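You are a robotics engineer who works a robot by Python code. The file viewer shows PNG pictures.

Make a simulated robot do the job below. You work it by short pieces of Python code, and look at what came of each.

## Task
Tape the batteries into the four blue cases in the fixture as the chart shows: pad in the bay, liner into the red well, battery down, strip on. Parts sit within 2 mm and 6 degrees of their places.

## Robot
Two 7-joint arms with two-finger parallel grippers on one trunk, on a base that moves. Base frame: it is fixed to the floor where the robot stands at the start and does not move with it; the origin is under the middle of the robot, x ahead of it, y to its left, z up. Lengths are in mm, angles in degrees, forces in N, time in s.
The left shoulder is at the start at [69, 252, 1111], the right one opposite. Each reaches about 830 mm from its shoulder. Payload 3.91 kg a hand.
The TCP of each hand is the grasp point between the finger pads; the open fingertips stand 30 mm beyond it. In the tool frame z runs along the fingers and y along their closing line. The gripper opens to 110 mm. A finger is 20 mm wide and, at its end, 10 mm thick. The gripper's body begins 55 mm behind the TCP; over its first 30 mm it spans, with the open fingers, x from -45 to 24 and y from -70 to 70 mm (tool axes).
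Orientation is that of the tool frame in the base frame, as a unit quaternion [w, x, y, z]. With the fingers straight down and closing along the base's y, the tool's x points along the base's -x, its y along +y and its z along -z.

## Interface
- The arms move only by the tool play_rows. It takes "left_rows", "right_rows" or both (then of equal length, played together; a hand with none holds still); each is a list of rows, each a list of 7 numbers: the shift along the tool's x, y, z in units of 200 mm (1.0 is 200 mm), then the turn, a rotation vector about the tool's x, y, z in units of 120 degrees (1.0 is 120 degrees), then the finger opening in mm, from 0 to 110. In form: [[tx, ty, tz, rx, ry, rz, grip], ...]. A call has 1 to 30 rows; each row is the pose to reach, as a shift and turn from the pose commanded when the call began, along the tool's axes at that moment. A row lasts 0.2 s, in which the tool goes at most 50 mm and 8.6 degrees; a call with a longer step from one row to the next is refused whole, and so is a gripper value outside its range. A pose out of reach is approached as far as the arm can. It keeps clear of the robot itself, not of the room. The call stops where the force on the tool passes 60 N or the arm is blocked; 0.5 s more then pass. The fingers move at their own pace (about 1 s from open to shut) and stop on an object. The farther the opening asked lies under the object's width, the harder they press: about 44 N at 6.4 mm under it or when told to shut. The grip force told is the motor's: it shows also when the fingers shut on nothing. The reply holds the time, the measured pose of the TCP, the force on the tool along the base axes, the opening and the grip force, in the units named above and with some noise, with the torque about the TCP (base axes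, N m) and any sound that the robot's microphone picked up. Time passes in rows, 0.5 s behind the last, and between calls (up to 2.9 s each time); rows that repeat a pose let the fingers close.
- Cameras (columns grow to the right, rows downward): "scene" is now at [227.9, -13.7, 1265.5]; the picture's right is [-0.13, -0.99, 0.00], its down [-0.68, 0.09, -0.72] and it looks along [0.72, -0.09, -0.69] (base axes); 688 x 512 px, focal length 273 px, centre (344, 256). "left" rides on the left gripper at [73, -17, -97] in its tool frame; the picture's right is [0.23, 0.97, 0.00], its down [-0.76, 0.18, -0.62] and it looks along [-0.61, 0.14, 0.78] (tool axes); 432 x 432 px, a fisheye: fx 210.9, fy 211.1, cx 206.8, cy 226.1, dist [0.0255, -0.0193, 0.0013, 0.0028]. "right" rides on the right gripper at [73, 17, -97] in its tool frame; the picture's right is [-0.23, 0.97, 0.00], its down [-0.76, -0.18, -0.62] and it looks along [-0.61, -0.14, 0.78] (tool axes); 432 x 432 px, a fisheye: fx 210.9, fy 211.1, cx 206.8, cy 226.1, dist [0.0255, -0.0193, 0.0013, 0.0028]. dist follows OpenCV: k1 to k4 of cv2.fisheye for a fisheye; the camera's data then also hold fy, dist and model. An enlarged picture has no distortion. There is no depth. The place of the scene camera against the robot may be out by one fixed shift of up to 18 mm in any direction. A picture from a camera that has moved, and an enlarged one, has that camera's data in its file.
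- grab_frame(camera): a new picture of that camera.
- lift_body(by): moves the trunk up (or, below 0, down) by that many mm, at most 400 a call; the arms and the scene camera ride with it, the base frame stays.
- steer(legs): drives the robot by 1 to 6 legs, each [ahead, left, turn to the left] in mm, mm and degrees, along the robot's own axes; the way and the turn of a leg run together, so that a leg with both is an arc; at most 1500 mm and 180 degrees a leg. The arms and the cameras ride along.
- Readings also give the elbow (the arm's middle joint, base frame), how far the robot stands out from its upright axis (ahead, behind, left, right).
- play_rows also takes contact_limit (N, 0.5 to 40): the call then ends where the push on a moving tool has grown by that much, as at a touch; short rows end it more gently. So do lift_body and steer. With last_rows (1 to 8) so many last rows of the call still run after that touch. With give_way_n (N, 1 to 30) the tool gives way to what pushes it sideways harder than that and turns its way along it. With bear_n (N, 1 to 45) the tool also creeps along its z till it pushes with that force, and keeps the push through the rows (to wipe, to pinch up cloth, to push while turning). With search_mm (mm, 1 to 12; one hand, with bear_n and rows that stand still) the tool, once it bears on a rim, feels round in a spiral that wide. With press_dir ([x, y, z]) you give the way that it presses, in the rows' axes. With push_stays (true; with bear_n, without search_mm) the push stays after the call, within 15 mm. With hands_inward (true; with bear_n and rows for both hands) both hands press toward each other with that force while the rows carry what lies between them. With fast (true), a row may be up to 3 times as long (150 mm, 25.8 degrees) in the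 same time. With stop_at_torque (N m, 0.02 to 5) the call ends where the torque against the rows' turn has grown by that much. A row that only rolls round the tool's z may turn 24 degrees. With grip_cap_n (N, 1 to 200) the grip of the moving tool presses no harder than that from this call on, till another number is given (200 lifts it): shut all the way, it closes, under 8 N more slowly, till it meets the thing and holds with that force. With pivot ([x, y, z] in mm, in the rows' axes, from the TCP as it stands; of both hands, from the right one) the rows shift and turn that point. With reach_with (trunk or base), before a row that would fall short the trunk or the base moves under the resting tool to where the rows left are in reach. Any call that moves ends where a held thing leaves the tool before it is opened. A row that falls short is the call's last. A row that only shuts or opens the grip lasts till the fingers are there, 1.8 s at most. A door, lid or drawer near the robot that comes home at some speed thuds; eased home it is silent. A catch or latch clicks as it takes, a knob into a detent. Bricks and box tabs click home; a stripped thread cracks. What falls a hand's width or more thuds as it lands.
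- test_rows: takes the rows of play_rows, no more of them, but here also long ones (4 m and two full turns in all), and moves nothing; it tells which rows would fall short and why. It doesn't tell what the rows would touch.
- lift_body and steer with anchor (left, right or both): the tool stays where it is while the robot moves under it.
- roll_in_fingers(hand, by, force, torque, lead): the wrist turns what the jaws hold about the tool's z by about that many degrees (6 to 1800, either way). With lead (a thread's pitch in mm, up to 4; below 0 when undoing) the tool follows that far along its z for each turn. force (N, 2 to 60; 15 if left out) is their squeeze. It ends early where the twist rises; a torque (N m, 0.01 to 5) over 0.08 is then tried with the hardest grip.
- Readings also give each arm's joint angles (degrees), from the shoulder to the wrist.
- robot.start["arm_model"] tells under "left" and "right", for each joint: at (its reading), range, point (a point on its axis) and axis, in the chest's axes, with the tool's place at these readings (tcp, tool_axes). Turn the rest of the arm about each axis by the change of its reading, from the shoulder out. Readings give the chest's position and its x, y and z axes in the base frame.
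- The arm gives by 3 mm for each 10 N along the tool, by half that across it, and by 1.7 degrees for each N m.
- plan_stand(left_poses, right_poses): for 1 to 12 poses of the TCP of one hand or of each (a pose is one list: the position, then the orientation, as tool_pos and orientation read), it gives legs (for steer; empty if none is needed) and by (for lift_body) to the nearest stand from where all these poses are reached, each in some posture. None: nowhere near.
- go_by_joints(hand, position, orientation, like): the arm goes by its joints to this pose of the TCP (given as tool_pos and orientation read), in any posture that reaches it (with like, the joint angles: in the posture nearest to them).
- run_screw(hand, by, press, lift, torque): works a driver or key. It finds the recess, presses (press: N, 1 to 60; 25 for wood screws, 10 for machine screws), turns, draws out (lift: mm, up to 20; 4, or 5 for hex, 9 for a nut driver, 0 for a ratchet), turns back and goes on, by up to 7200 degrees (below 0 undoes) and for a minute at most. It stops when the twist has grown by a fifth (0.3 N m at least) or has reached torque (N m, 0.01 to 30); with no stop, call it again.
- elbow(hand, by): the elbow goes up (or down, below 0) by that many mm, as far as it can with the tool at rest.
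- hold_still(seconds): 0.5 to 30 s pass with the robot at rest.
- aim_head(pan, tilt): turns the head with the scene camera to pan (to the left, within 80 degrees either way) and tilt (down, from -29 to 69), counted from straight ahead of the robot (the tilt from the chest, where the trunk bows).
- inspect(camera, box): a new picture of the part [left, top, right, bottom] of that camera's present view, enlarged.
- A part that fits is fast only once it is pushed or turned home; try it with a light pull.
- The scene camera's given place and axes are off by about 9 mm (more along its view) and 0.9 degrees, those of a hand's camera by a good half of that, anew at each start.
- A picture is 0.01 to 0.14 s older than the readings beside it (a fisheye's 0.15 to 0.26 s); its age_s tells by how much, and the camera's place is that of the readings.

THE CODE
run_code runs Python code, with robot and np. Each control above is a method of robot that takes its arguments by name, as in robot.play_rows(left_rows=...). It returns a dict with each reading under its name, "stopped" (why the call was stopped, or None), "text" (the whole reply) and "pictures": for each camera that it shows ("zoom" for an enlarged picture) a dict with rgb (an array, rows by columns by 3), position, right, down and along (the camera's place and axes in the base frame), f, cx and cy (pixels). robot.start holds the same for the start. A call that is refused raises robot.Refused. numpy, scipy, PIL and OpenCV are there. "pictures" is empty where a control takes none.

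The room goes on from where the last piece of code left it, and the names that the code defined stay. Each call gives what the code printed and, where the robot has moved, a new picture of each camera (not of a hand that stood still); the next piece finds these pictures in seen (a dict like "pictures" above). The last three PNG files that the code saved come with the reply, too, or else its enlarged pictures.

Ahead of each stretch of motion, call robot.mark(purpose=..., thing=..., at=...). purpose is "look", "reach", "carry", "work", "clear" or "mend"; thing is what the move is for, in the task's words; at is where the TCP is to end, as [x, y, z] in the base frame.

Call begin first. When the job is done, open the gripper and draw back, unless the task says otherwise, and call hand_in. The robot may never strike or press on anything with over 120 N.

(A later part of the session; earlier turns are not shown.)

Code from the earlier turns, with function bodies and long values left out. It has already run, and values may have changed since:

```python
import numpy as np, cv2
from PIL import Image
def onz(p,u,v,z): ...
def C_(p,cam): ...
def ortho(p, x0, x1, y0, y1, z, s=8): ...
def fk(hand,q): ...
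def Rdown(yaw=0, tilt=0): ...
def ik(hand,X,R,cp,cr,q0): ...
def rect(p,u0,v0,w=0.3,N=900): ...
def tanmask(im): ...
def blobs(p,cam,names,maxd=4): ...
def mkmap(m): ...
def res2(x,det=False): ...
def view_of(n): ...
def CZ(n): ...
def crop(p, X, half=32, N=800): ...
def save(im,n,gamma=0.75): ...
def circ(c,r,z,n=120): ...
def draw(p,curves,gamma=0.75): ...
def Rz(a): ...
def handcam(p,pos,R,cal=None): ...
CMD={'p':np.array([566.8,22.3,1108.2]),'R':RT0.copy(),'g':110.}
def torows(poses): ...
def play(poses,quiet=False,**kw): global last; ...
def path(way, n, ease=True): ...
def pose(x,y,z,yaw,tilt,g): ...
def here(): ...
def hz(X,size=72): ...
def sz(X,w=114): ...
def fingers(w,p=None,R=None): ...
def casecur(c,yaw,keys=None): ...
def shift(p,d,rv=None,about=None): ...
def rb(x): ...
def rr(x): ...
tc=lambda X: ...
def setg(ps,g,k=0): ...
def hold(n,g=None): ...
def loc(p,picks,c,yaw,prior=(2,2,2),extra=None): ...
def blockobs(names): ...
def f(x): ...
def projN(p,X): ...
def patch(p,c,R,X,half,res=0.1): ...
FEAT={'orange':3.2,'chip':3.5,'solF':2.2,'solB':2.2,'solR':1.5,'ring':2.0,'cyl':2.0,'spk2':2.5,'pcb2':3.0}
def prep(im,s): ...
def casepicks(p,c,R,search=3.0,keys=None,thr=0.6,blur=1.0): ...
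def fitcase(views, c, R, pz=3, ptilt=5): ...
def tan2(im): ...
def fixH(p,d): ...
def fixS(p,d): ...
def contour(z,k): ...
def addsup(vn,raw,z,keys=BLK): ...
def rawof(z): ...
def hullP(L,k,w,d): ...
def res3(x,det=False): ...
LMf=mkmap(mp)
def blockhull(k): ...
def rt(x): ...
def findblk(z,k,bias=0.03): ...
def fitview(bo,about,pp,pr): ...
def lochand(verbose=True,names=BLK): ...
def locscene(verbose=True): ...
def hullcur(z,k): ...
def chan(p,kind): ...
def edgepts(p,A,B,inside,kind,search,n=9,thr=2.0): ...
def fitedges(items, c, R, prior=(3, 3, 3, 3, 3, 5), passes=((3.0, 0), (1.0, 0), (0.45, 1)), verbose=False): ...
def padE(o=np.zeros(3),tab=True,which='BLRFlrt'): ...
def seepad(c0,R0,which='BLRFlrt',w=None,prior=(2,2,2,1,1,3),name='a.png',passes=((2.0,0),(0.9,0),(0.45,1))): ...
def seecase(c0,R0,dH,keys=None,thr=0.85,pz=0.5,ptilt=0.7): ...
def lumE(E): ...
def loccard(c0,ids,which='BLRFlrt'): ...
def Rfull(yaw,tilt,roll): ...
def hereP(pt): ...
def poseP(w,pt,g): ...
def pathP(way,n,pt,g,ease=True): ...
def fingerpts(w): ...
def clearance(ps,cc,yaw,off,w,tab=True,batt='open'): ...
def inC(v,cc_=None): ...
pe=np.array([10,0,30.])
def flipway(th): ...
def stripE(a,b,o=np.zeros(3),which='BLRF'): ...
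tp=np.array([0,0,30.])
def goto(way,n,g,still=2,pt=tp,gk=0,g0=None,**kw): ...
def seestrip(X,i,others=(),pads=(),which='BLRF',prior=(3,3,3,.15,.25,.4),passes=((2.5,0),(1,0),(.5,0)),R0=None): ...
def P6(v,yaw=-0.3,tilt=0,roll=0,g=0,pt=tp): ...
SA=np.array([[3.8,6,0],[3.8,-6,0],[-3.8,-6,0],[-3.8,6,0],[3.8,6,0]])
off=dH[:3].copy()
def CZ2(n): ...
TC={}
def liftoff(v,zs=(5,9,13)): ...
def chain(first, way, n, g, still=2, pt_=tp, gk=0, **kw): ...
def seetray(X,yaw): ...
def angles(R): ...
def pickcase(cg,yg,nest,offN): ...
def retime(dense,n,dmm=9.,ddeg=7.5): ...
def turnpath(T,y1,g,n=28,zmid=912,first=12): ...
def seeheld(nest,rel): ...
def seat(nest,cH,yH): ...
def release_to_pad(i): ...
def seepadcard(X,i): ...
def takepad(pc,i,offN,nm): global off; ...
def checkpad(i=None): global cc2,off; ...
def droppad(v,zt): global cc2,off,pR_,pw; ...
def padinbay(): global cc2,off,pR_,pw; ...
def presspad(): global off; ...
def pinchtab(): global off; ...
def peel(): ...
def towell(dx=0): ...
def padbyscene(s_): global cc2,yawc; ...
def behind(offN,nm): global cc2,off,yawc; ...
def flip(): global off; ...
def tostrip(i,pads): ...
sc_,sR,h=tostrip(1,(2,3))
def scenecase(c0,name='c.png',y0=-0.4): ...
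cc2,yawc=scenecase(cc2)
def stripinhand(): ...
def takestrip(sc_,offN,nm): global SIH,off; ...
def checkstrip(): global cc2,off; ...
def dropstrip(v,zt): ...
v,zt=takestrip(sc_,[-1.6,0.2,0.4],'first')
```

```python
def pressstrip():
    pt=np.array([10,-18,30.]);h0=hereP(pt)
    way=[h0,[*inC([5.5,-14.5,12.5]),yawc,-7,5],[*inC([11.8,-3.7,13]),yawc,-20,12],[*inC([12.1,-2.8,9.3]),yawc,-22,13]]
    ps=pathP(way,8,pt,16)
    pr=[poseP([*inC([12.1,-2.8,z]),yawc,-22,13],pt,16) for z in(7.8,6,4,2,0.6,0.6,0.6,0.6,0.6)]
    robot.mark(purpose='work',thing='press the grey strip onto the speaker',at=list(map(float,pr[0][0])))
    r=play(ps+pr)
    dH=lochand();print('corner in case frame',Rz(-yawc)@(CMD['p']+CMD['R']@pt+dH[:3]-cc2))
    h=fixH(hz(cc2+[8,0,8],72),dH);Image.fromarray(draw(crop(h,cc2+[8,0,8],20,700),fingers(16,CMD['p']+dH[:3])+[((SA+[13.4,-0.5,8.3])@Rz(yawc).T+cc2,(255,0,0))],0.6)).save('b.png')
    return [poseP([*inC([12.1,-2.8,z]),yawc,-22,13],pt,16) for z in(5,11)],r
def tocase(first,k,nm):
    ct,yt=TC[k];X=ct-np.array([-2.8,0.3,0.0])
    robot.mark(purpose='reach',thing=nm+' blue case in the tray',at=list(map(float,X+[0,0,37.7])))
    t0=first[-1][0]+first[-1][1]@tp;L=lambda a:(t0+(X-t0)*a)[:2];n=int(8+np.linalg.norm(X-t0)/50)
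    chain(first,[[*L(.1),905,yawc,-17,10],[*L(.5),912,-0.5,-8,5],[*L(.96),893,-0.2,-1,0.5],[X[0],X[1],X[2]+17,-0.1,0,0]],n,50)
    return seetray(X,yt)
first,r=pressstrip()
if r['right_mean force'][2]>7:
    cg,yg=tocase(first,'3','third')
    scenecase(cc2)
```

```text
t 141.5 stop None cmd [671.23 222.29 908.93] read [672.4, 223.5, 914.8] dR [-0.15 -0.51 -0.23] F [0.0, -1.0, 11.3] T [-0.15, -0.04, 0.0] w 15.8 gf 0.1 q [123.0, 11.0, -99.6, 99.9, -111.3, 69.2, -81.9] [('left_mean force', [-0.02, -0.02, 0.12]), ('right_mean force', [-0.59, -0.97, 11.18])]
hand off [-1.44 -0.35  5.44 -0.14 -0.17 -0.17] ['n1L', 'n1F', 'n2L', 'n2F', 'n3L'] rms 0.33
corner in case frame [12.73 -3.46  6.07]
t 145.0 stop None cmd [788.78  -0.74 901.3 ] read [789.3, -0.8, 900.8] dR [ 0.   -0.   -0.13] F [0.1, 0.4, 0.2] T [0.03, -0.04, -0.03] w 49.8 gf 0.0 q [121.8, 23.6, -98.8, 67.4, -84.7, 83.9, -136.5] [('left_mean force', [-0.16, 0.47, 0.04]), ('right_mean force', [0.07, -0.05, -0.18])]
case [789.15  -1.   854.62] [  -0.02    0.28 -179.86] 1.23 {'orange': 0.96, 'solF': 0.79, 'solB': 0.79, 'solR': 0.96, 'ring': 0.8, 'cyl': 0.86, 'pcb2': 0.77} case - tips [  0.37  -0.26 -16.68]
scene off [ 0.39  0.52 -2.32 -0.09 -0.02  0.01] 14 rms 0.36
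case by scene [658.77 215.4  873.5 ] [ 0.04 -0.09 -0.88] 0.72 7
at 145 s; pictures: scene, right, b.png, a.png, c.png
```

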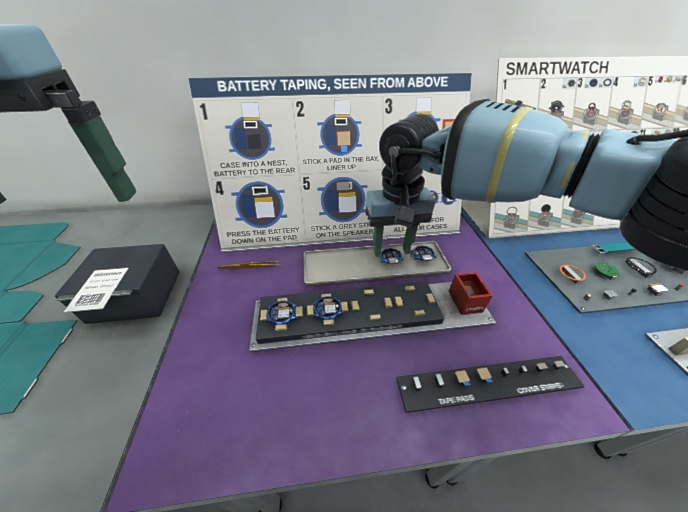

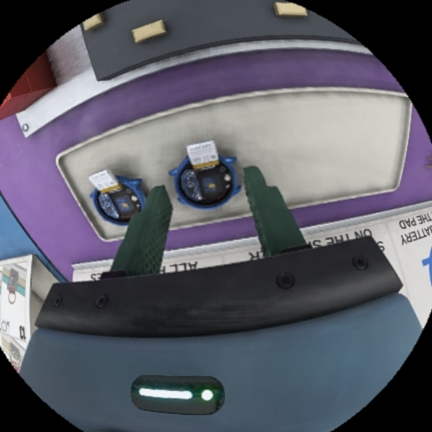

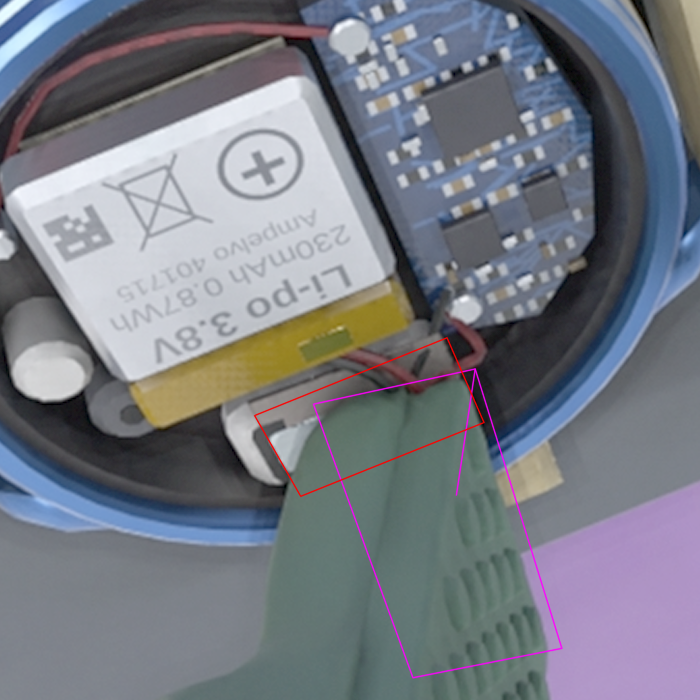

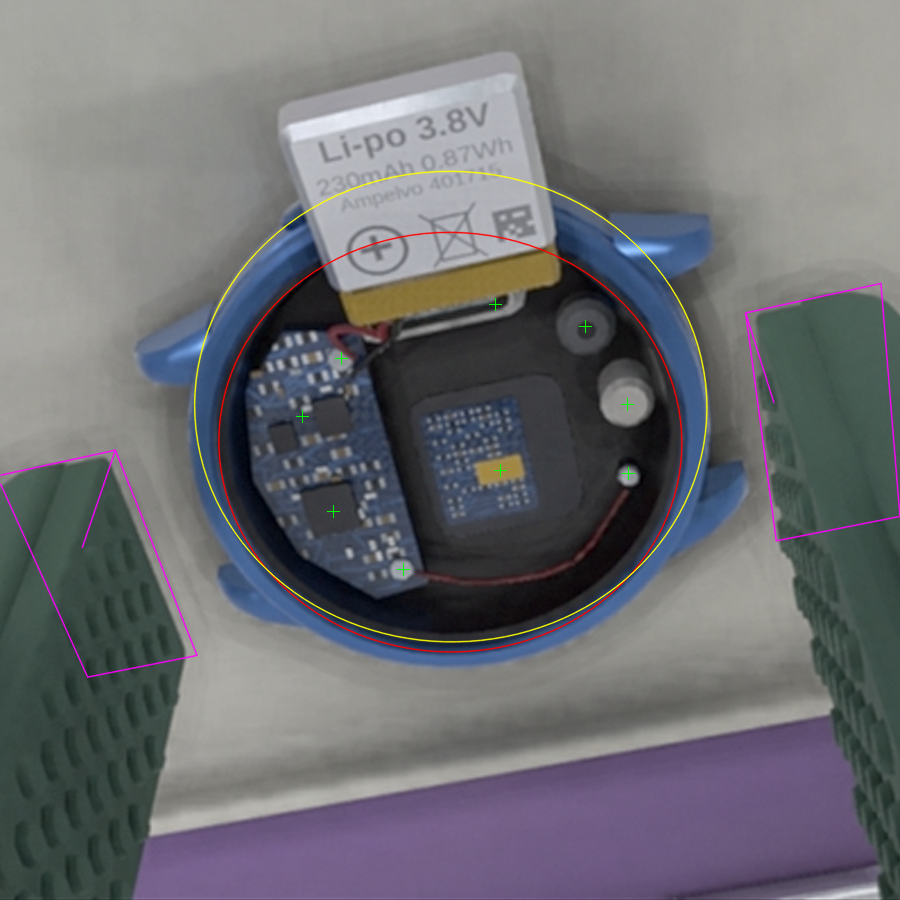

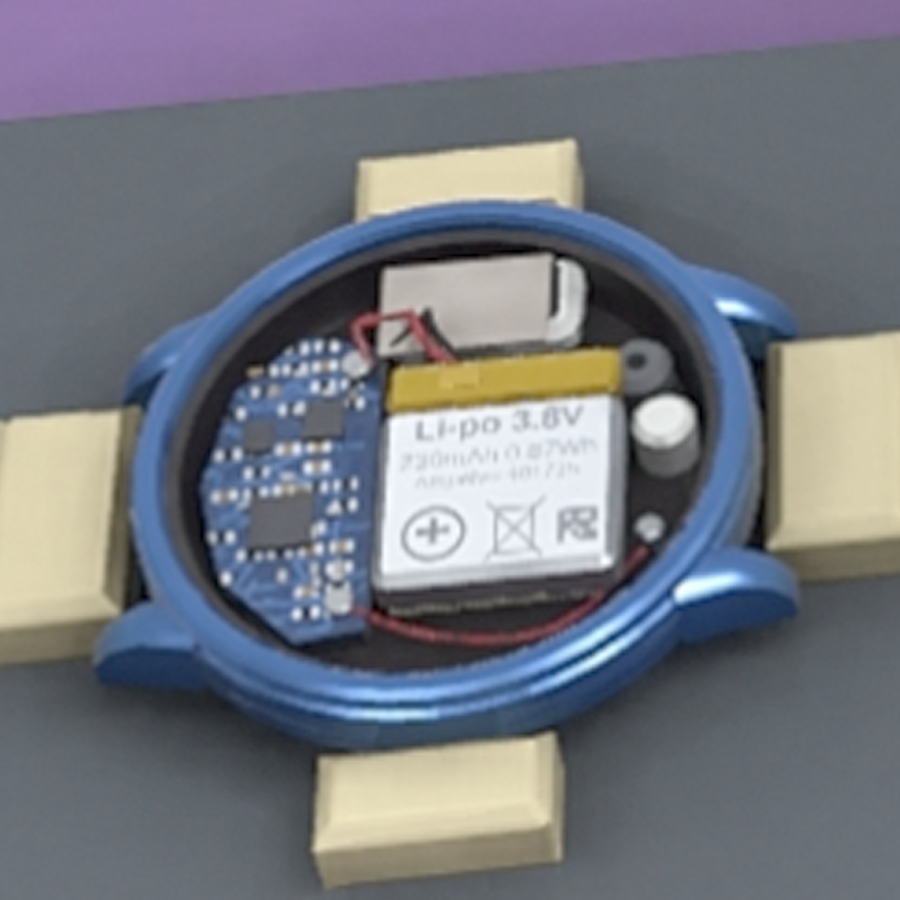

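```python
def pickturn(cg,yg,nest):
    G=cg+[0,0,7.6];yw=(yg%360)-180
    r=play([P6(G+[0,0,dz],yw,g=50) for dz in(5,1.5,0)]+[P6(G,yw,g=0)]*2,grip_cap_n=12)
    if not 42<r['right_gripper_width']<45: raise RuntimeError('width')
    cg2,y2=seetray(cg,yg);rel=cg2-np.array(hereP(tp)[:3])
    if rel[2]<-8.6: raise RuntimeError('shallow')
    n=LMf[nest+'C'];T=np.array([n[0]-0.4-0.8,n[1],873.5+7.7+9])-np.array([-2.0,0.5,0.5])
    robot.mark(purpose='carry',thing='blue case into its nest, battery to the rear',at=list(map(float,T+[0,0,21])))
    ps=turnpath(T,-180.6,0)
    t=robot.test_rows(right_rows=torows(ps))['text']
    if 'every row' not in t: print(t);raise RuntimeError('reach')
    play(ps+[ps[-1]]*2)
    return seeheld(nest,np.array([-rel[0],-rel[1],rel[2]]))
cH,yH,dH=pickturn(cg,yg,'n3')
```

```text
t 146.9 stop None cmd [789.15  -1.   892.22] read [788.8, 0.5, 893.1] dR [ 0.    0.   -0.25] F [-0.1, -0.7, -0.4] T [0.02, -0.03, 0.0] w 43.5 gf 9.8 q [120.9, 23.3, -99.0, 66.9, -85.2, 83.2, -136.8] [('left_mean force', [0.02, -0.37, -0.46]), ('right_mean force', [-0.22, -0.11, 0.81])]
case [788.19  -1.13 854.68] [   0.52   -0.69 -179.05] 1.2 {'orange': 0.93, 'solF': 0.77, 'solB': 0.79, 'solR': 0.96, 'ring': 0.78, 'cyl': 0.84, 'pcb2': 0.75} case - tips [-0.95 -0.12 -7.54]
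max turn a row 7.92
t 153.0 stop None cmd [659.41  68.   919.7 ] read [659.8, 67.7, 919.0] dR [-0.12 -0.11 -0.09] F [-1.0, -0.4, -0.2] T [-0.01, 0.01, -0.02] w 43.4 gf 9.7 q [131.1, 26.7, -106.4, 100.3, -81.0, 77.7, 71.6] [('left_mean force', [-0.06, -0.01, -0.18]), ('right_mean force', [0.44, 0.06, -0.56])]
hand off [-1.89  1.07  0.76 -0.08  0.11  0.11] ['n1R', 'n1B', 'n2R', 'n2B', 'n4L', 'n4R', 'n4F', 'n4B'] rms 0.59
scene off [-0.26  0.52  0.34 -0.09 -0.02 -0.01] 11 rms 0.37
hand only [658.57  69.12 882.74] [-0.66 -1.81  0.32] both [658.78  69.12 882.99] [ 0.54 -2.78 -0.21] 1.45 7 9 nest [658.61  68.5  875.88] rel tips [ 1.25  0.05 -7.47]
at 153 s; pictures: scene, right, a.png, b.png
```

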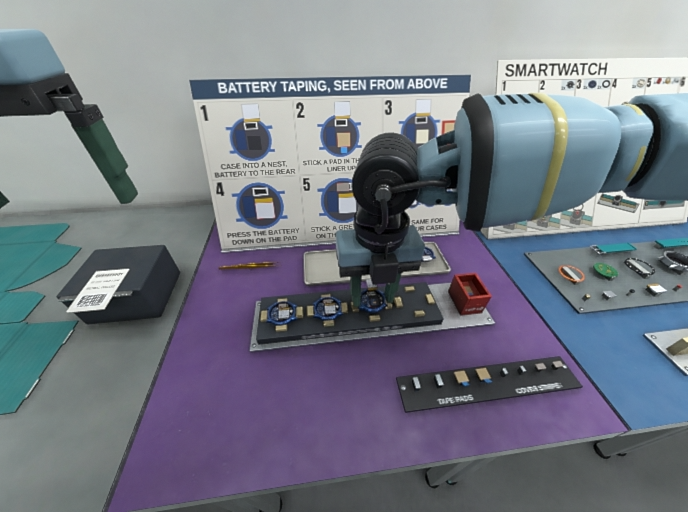

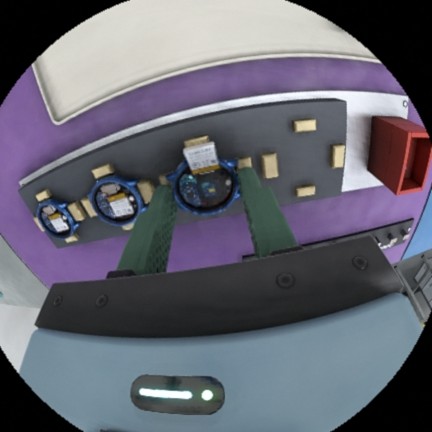

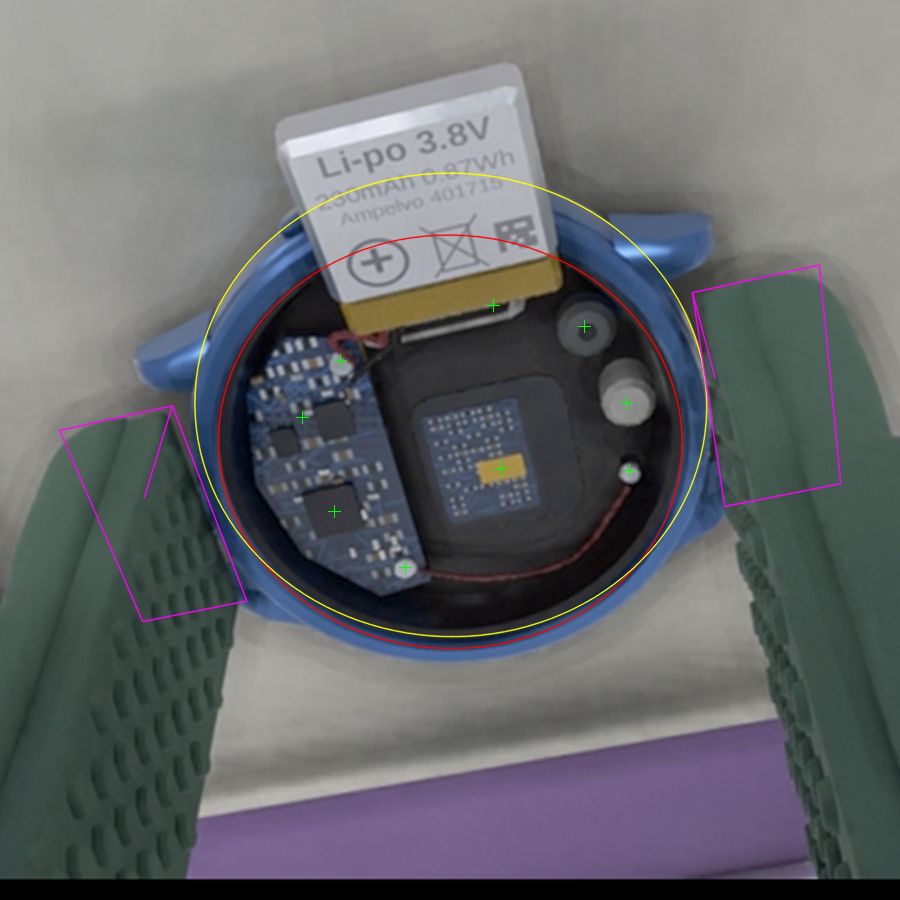

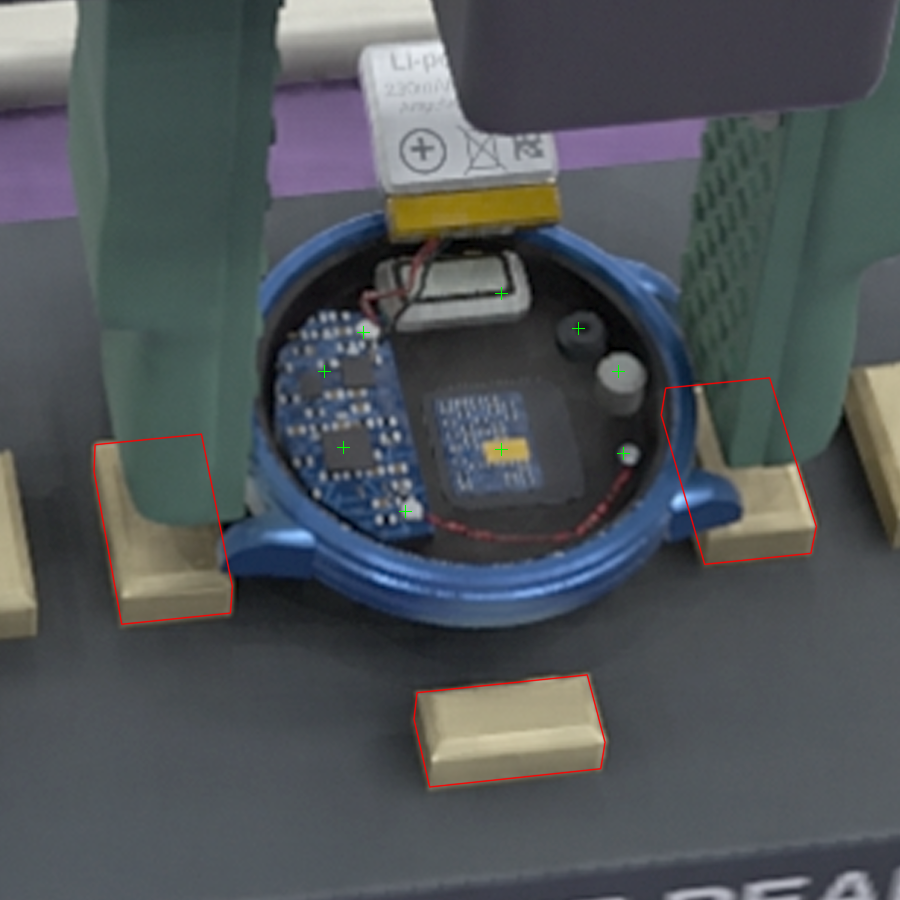

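```python
r=seat('n3',cH+[0,-0.15,0],yH)
cH,yH,dH=seeheld('n3',np.array([1.1,0,-7.4]))
STLEFT=[2,3]
if r['stopped'] is None and abs(cH[2]-873.4)<0.8 and r['right_mean force'][2]>2:
    offC=np.array([-1.1,1.3,0.9]);X=release_to_pad(2);pc=seepadcard(X,2)
    cc2,yawc=scenecase(np.array([cH[0],cH[1],873.5]))
```

```text
t 155.0 stop None cmd [658.85  67.53 907.71] read [659.8, 67.2, 909.9] dR [-0.12 -0.11 -0.13] F [0.9, -0.5, 3.9] T [-0.02, 0.0, 0.02] w 43.5 gf 9.7 q [130.2, 26.5, -106.9, 100.2, -82.0, 76.9, 72.2] [('left_mean force', [-0.17, 0.34, -0.09]), ('right_mean force', [0.45, 0.05, 3.75])]
hand off [-1.52  1.19  2.74 -0.09  0.11 -0.2 ] ['n1R', 'n1B', 'n2R', 'n2B', 'n4L', 'n4R', 'n4F', 'n4B'] rms 0.54
scene off [-0.42  0.67  0.48 -0.1  -0.02 -0.01] 11 rms 0.39
hand only [658.22  68.64 872.9 ] [-0.71  0.15 -0.28] both [658.51  68.68 873.29] [-0.07 -0.56 -0.56] 0.94 7 9 nest [658.61  68.5  875.88] rel tips [ 1.19 -0.04 -7.17]
max turn a row 7.86
t 161.8 stop None cmd [530.07 -32.4  903.03] read [530.4, -31.5, 903.1] dR [ 0.11 -0.   -0.04] F [-0.3, 0.6, 0.3] T [0.02, 0.03, -0.01] w 21.4 gf 0.1 q [126.4, 52.4, -102.9, 134.0, -91.4, 81.6, -98.5] [('left_mean force', [0.31, -0.01, -0.19]), ('right_mean force', [-0.22, 0.08, -0.11])]
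pad [530.04 -31.97 866.83] [-0.3  -0.   -0.47] (99, 0.012) 2 pad - tips [-0.03  0.43 -6.21] off [-1.37  0.87  1.11]
scene off [-0.78  0.67  1.7  -0.06 -0.01 -0.05] 12 rms 0.45
case by scene [658.17  68.79 873.5 ] [-0.02 -0.09 -0.86] 0.68 8
at 162 s; pictures: scene, right, b.png, a.png, c.png
```

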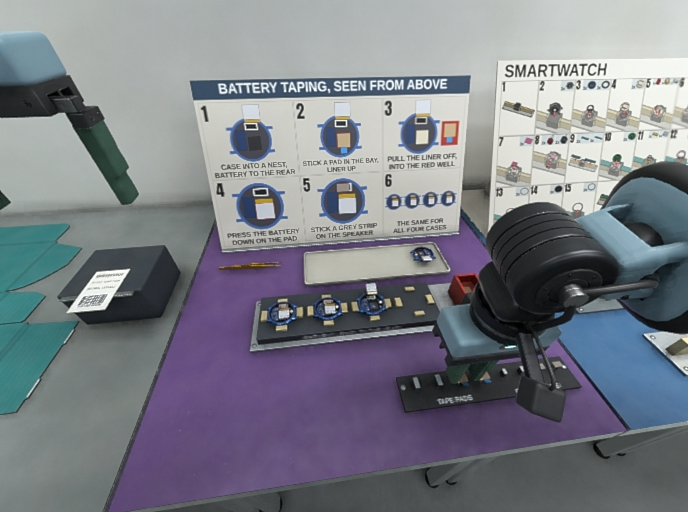

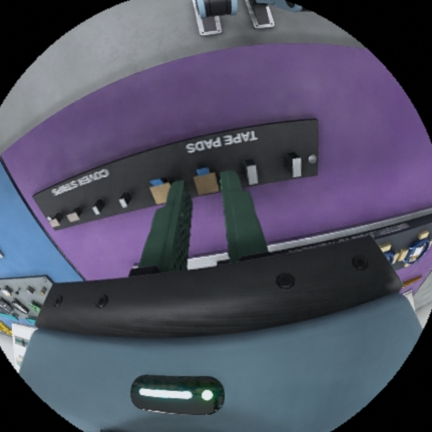

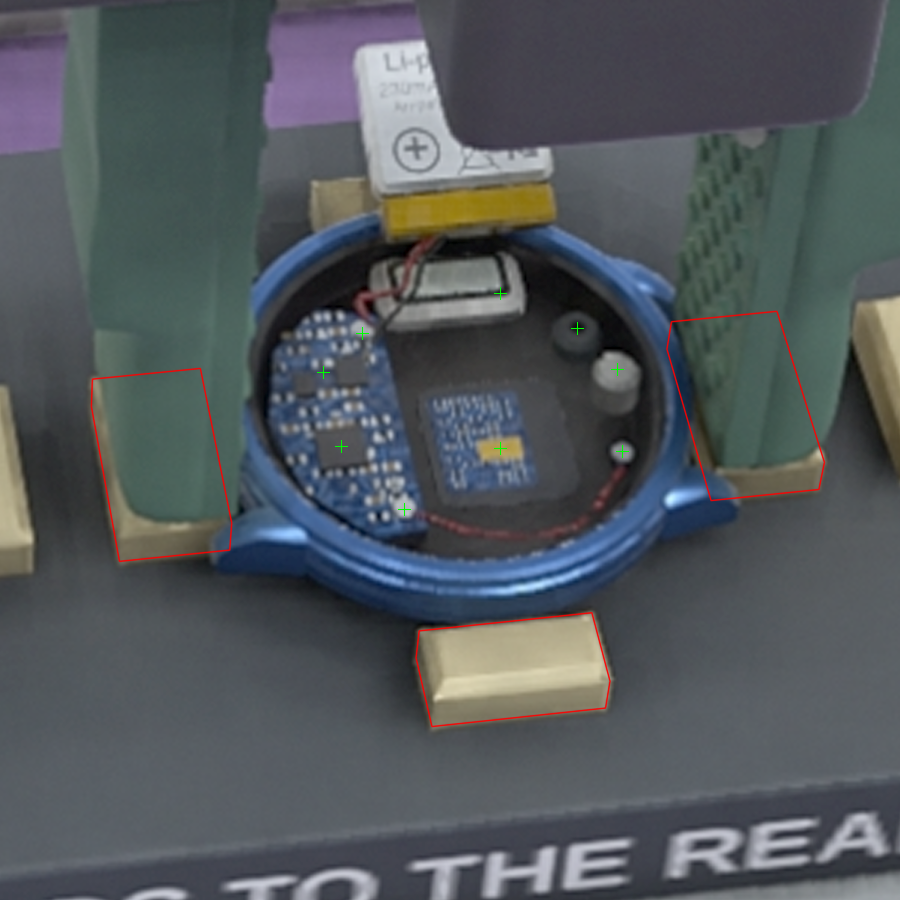

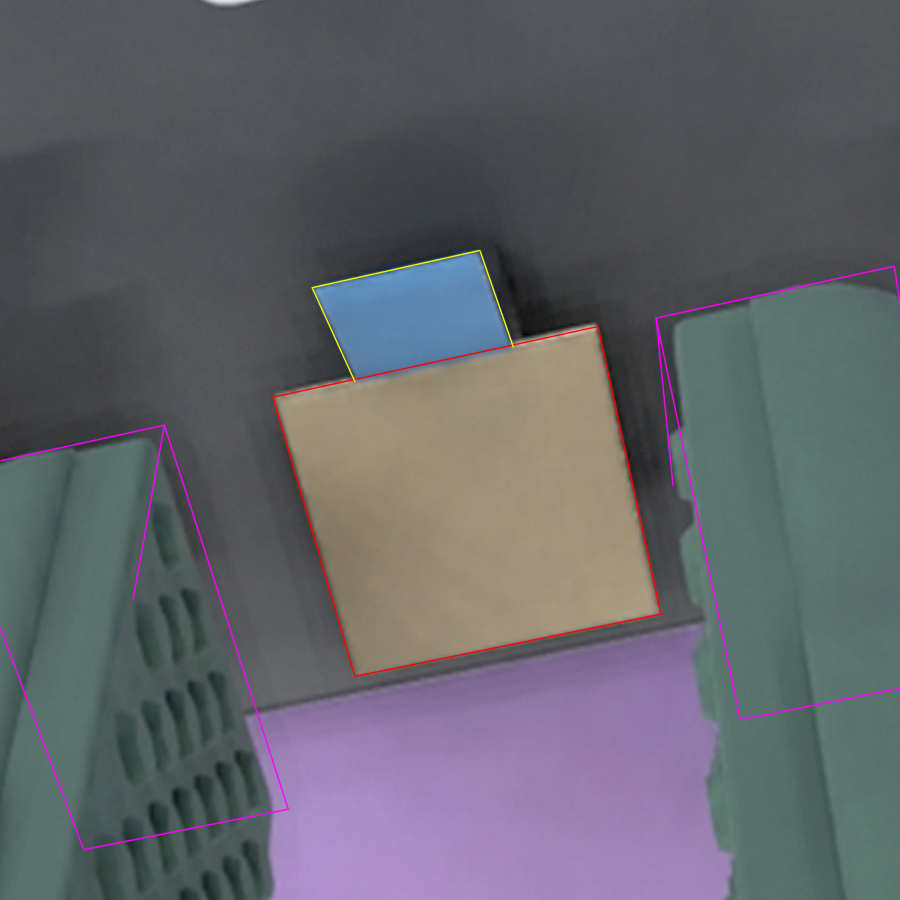

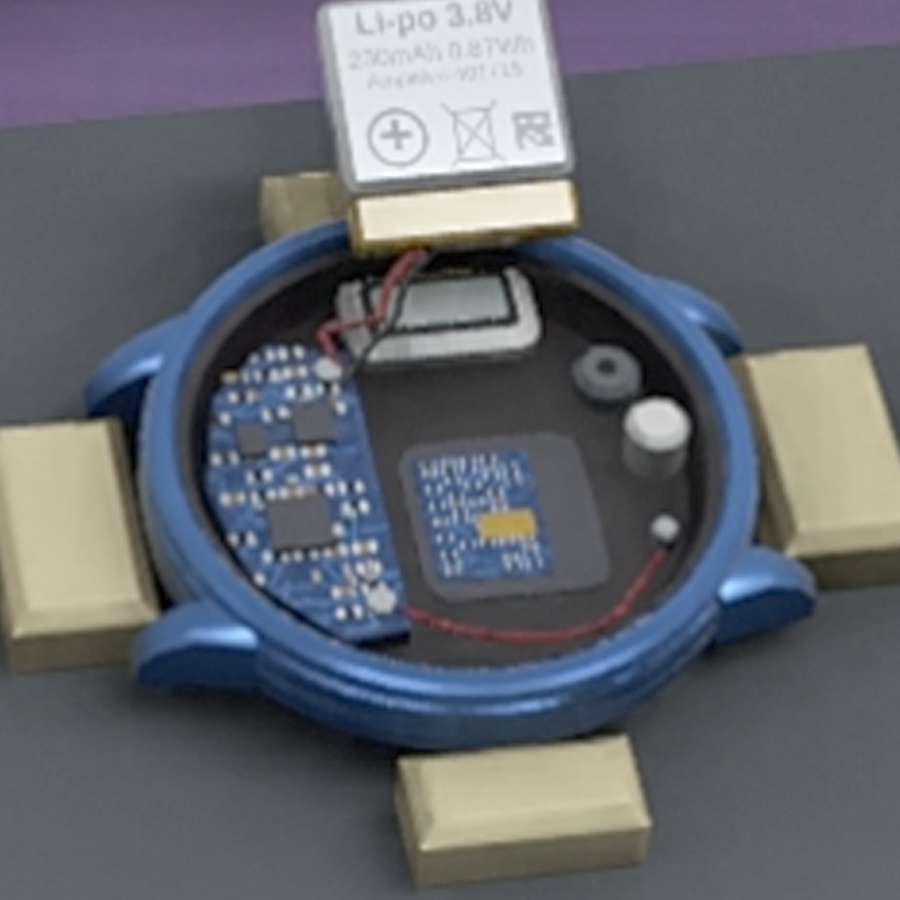

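```python
v1,v2,zt=takepad(pc,2,[-1.6,0.5,0.6],'third')
```

```text
t 163.7 stop None cmd [530.34 -31.97 895.53] read [529.6, -31.4, 894.9] dR [ 0.11 -0.   -0.04] F [0.0, -1.1, -0.7] T [0.0, 0.0, 0.05] w 14.2 gf 8.5 q [127.9, 51.9, -105.0, 133.9, -91.7, 80.3, -98.3] [('left_mean force', [-0.19, -0.19, -0.48]), ('right_mean force', [-0.18, 0.12, -0.19])]
t 167.0 stop None cmd [656.11  64.54 916.9 ] read [657.1, 64.4, 917.3] dR [ 0.    0.   -0.06] F [0.1, 0.5, -0.9] T [0.01, 0.0, -0.03] w 14.2 gf 8.7 q [126.7, 28.4, -100.1, 101.3, -84.6, 82.4, -107.4] [('left_mean force', [-0.46, -0.3, -0.11]), ('right_mean force', [-0.24, -0.06, -0.03])]
hand off [-1.23  0.95  0.74  0.21 -0.08  0.1 ] ['n1R', 'n2R', 'n2F', 'n3L', 'n3F', 'n4L', 'n4R', 'n4F', 'n4B'] rms 0.27
pad [655.88  64.48 888.25] [-0.09 -0.41 -0.43] (45, 0.02) tab tip - fingertips [-14.26   0.05   6.3 ]
case [658.55  68.64 873.5 ] [-0.   -0.   -0.79] 0.0 {'spk2': 0.91}
pad in case (scene pose) [-3.46 -3.41 15.49] (hand pose) [-3.85 -3.27 15.49] tips z 14.139572491572267 pad-tips [-0.23 -0.06  1.35]
at 167 s; pictures: scene, right, a.png, b.png, c.png
```

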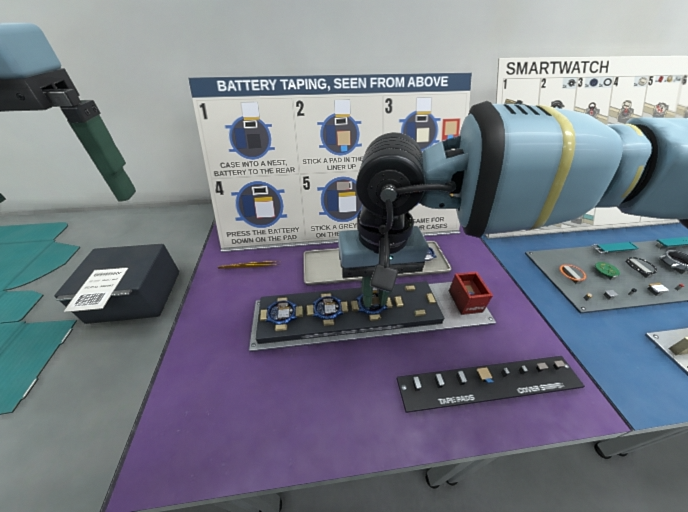

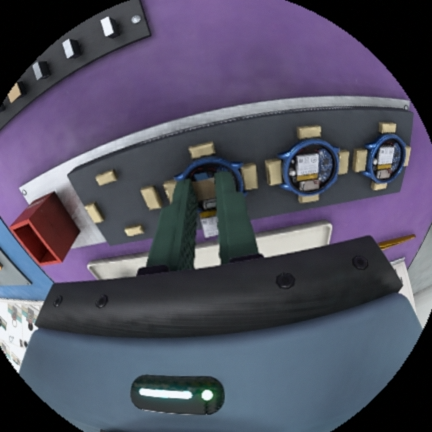

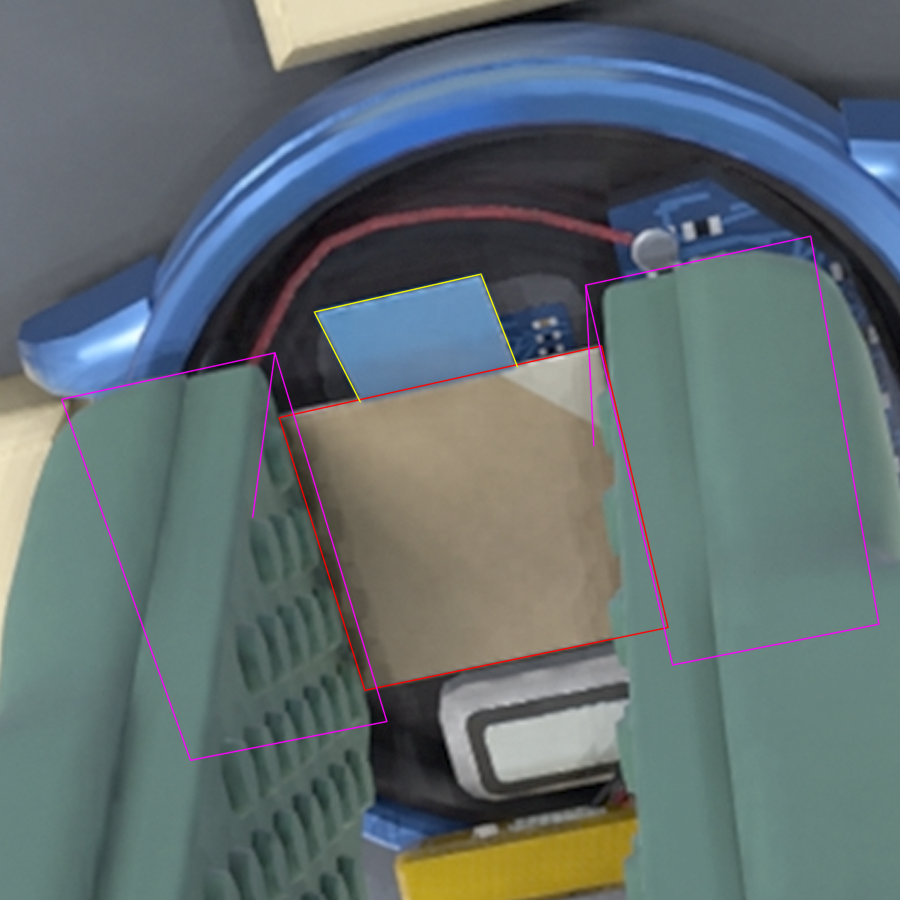

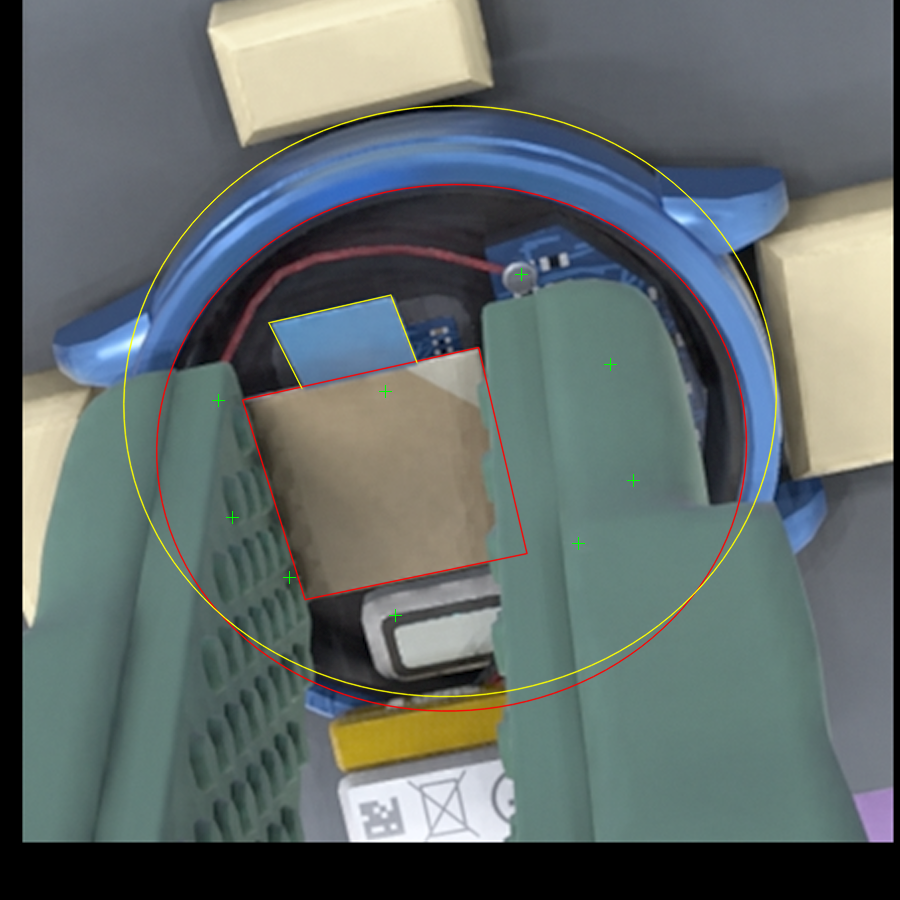

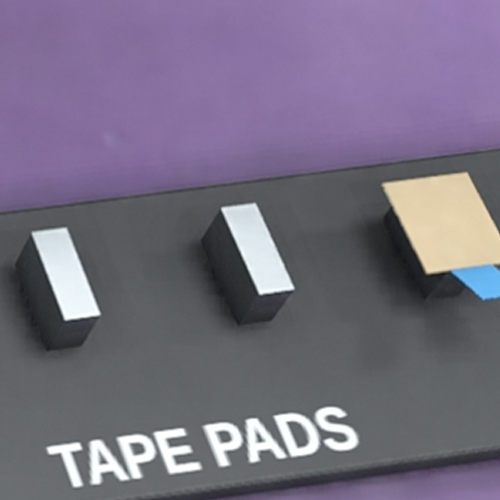

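```python
print(v1,v2,zt,cc2,yawc)
res=droppad((v1+v2)/2,zt)
print(res)
```

```text
[-3.46 -3.41 15.49] [-3.85 -3.27 15.49] 14.139572491572267 [658.17  68.79 873.5 ] -0.8580983543235544
t 168.1 stop None cmd [655.92  64.09 912.61] read [657.0, 63.4, 913.3] dR [0.   0.   0.06] F [0.3, 0.2, 1.2] T [-0.01, 0.0, -0.02] w 14.2 gf 8.8 q [126.2, 28.5, -100.3, 101.3, -85.1, 82.0, -107.4] [('left_mean force', [0.09, -0.42, -0.27]), ('right_mean force', [0.11, 0.8, 0.72])]
hand off [-1.16  0.75  0.56  0.22 -0.05  0.12] ['n1R', 'n2R', 'n2F', 'n3L', 'n3F', 'n4L', 'n4R', 'n4F', 'n4B'] rms 0.27
pad [655.69  64.02 884.01] [-0.07 -0.52 -0.5 ] (44, 0.019) tab tip - fingertips [-14.27   0.06   6.32]
case [658.54  68.57 873.5 ] [-0.   -0.   -0.86] 0.0 {'spk2': 0.92}
pad in case (scene pose) [-3.58 -4.07 11.07] (hand pose) [-3.96 -3.85 11.07] tips z 9.669372306154173 pad-tips [-0.23 -0.07  1.4 ]
t 169.1 stop None cmd [655.92  64.09 912.61] read [657.0, 63.4, 913.3] dR [0.   0.   0.06] F [0.0, 1.0, -0.5] T [0.03, -0.02, 0.02] w 18.3 gf 0.0 q [126.2, 28.5, -100.3, 101.3, -85.1, 82.0, -107.3] [('left_mean force', [-0.22, 0.18, 0.06]), ('right_mean force', [-0.06, 0.01, 0.44])]
case [658.25  69.25 873.5 ] [-0.    0.   -0.45] 0.0 {'spk2': 0.94}
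pad [655.38  64.21 878.01] [ 0.19 -0.02  0.15] (45, 0.011) tab tip - fingertips [-14.54   0.06   0.44]
pad in bay [-4.01 -4.49  5.09]
None
at 169 s; pictures: scene, right, b.png, a.png, c.png
```

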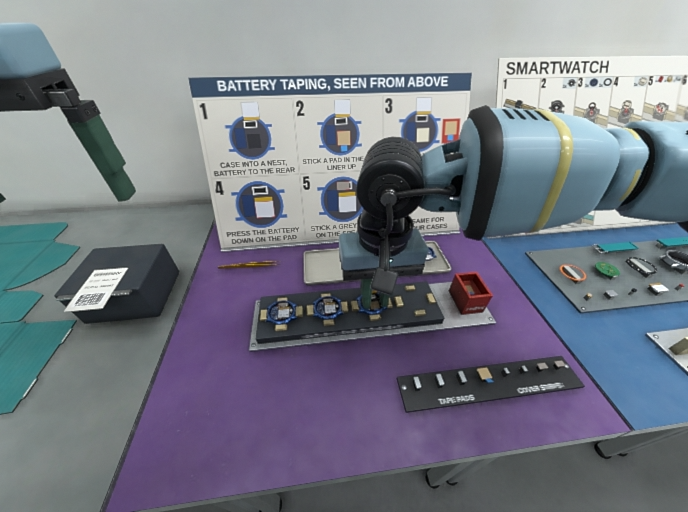

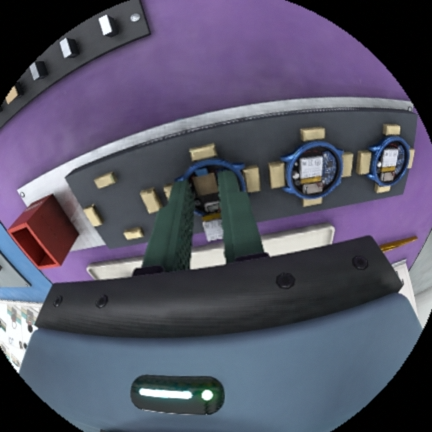

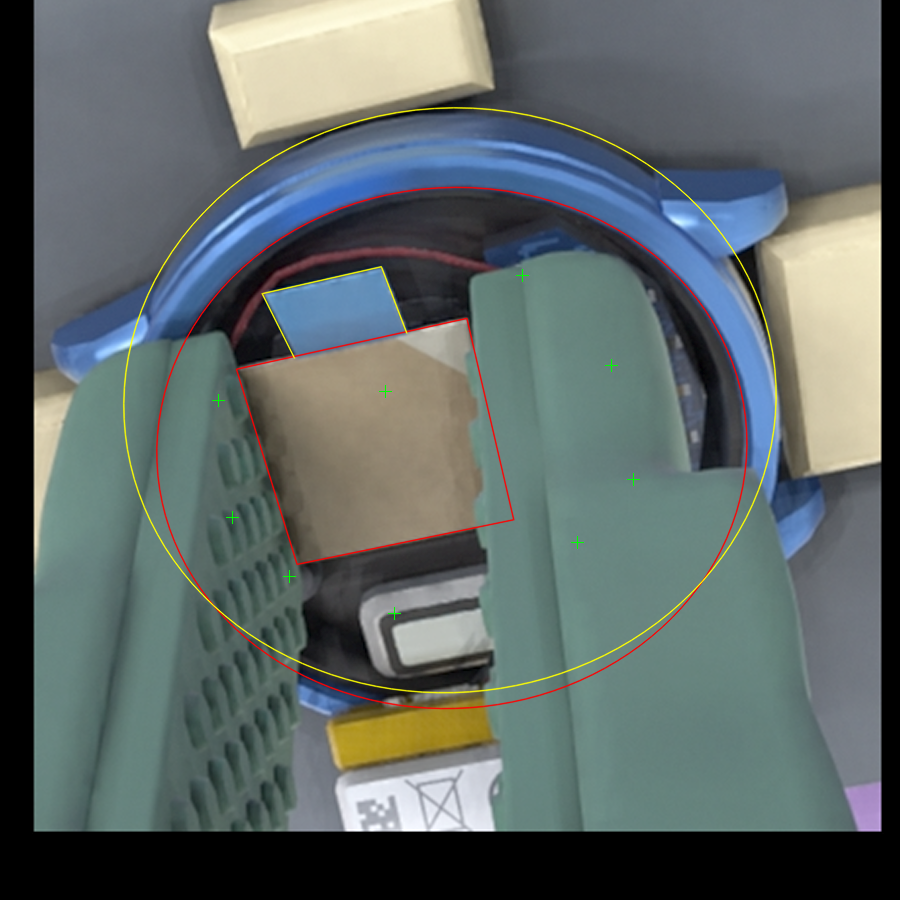

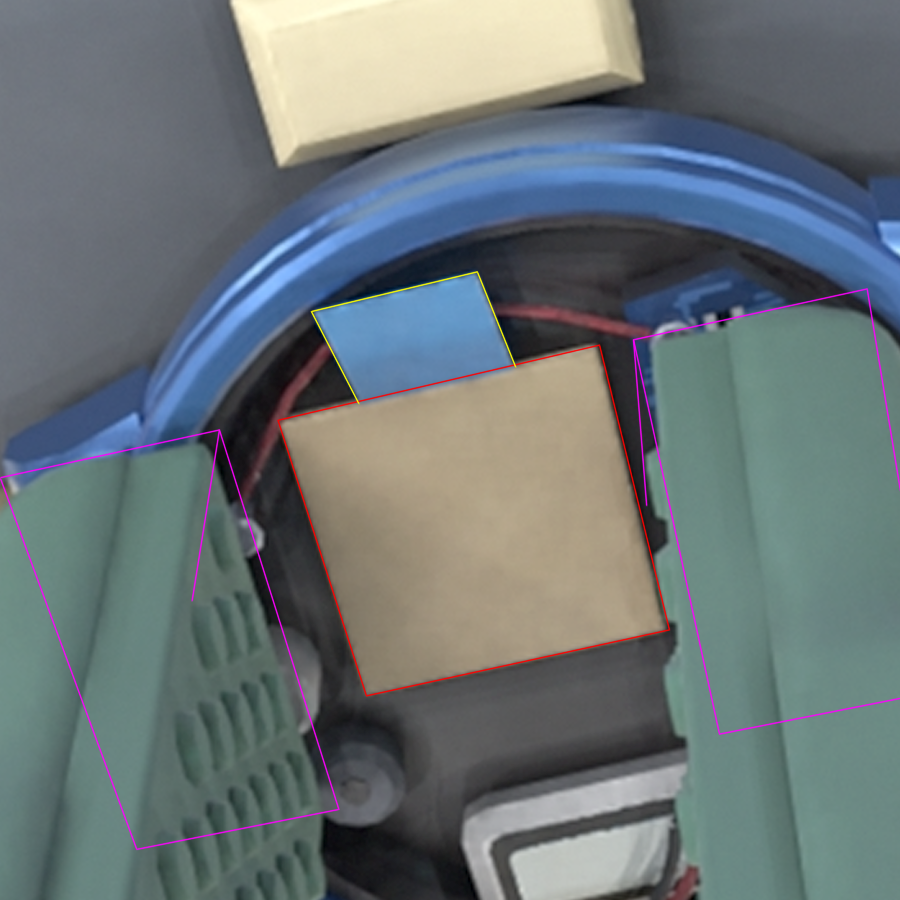

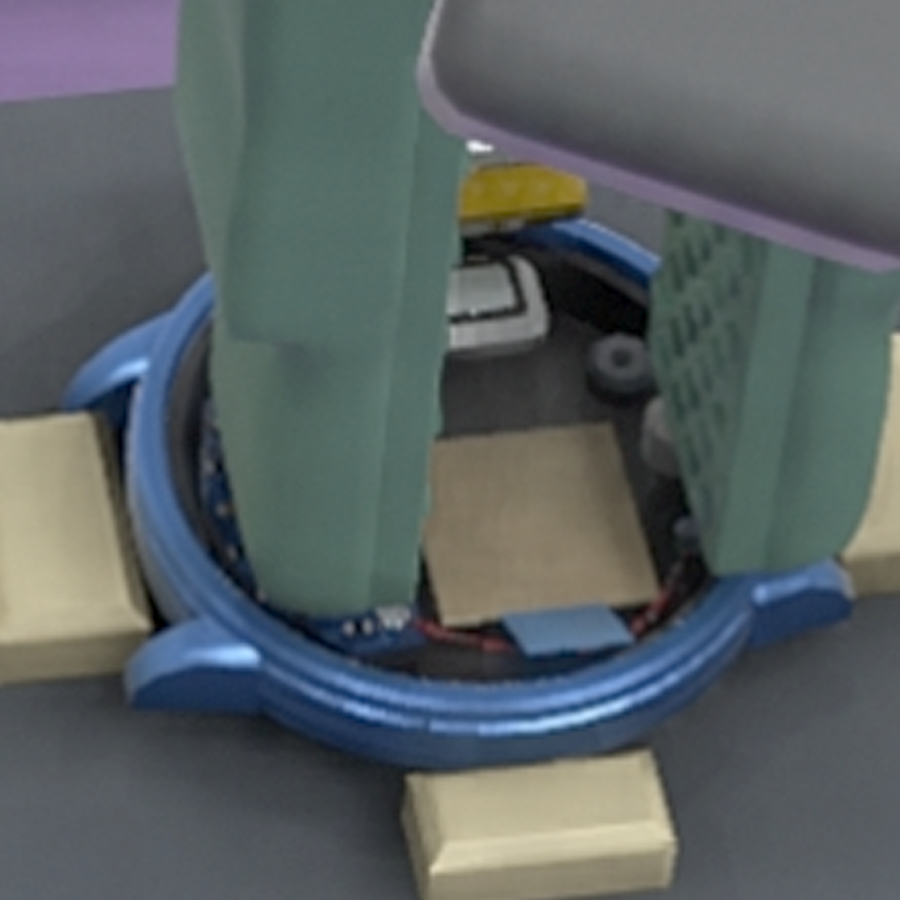

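```python
res=presspad()
print(res if not isinstance(res,dict) else '')
```

```text
[('rim', 1.2), ('rim', 2.7), ('rim', 3.2), ('cyl', 5.6), ('floor', 6.6), ('floor', 5.7), ('floor', 3.2), ('floor', 1.0)]
t 172.6 stop None cmd [652.37  73.54 906.41] read [652.7, 73.8, 912.1] dR [-0.45 -0.16 -0.22] F [0.5, -0.1, 12.5] T [-0.2, 0.0, -0.05] w 17.7 gf 0.0 q [125.7, 37.0, -101.3, 119.0, -109.1, 67.2, -89.8] [('left_mean force', [0.03, 0.03, 0.04]), ('right_mean force', [-0.45, -1.15, 12.66])]
hand off [-2.    0.53  6.8  -0.32 -0.07 -0.18] ['n1R', 'n2R', 'n2F', 'n3R', 'n3F', 'n4L', 'n4R', 'n4F', 'n4B'] rms 0.30
corner in case frame [-7.09 -6.81  4.62]
None
at 173 s; pictures: scene, right, b.png, c.png
```

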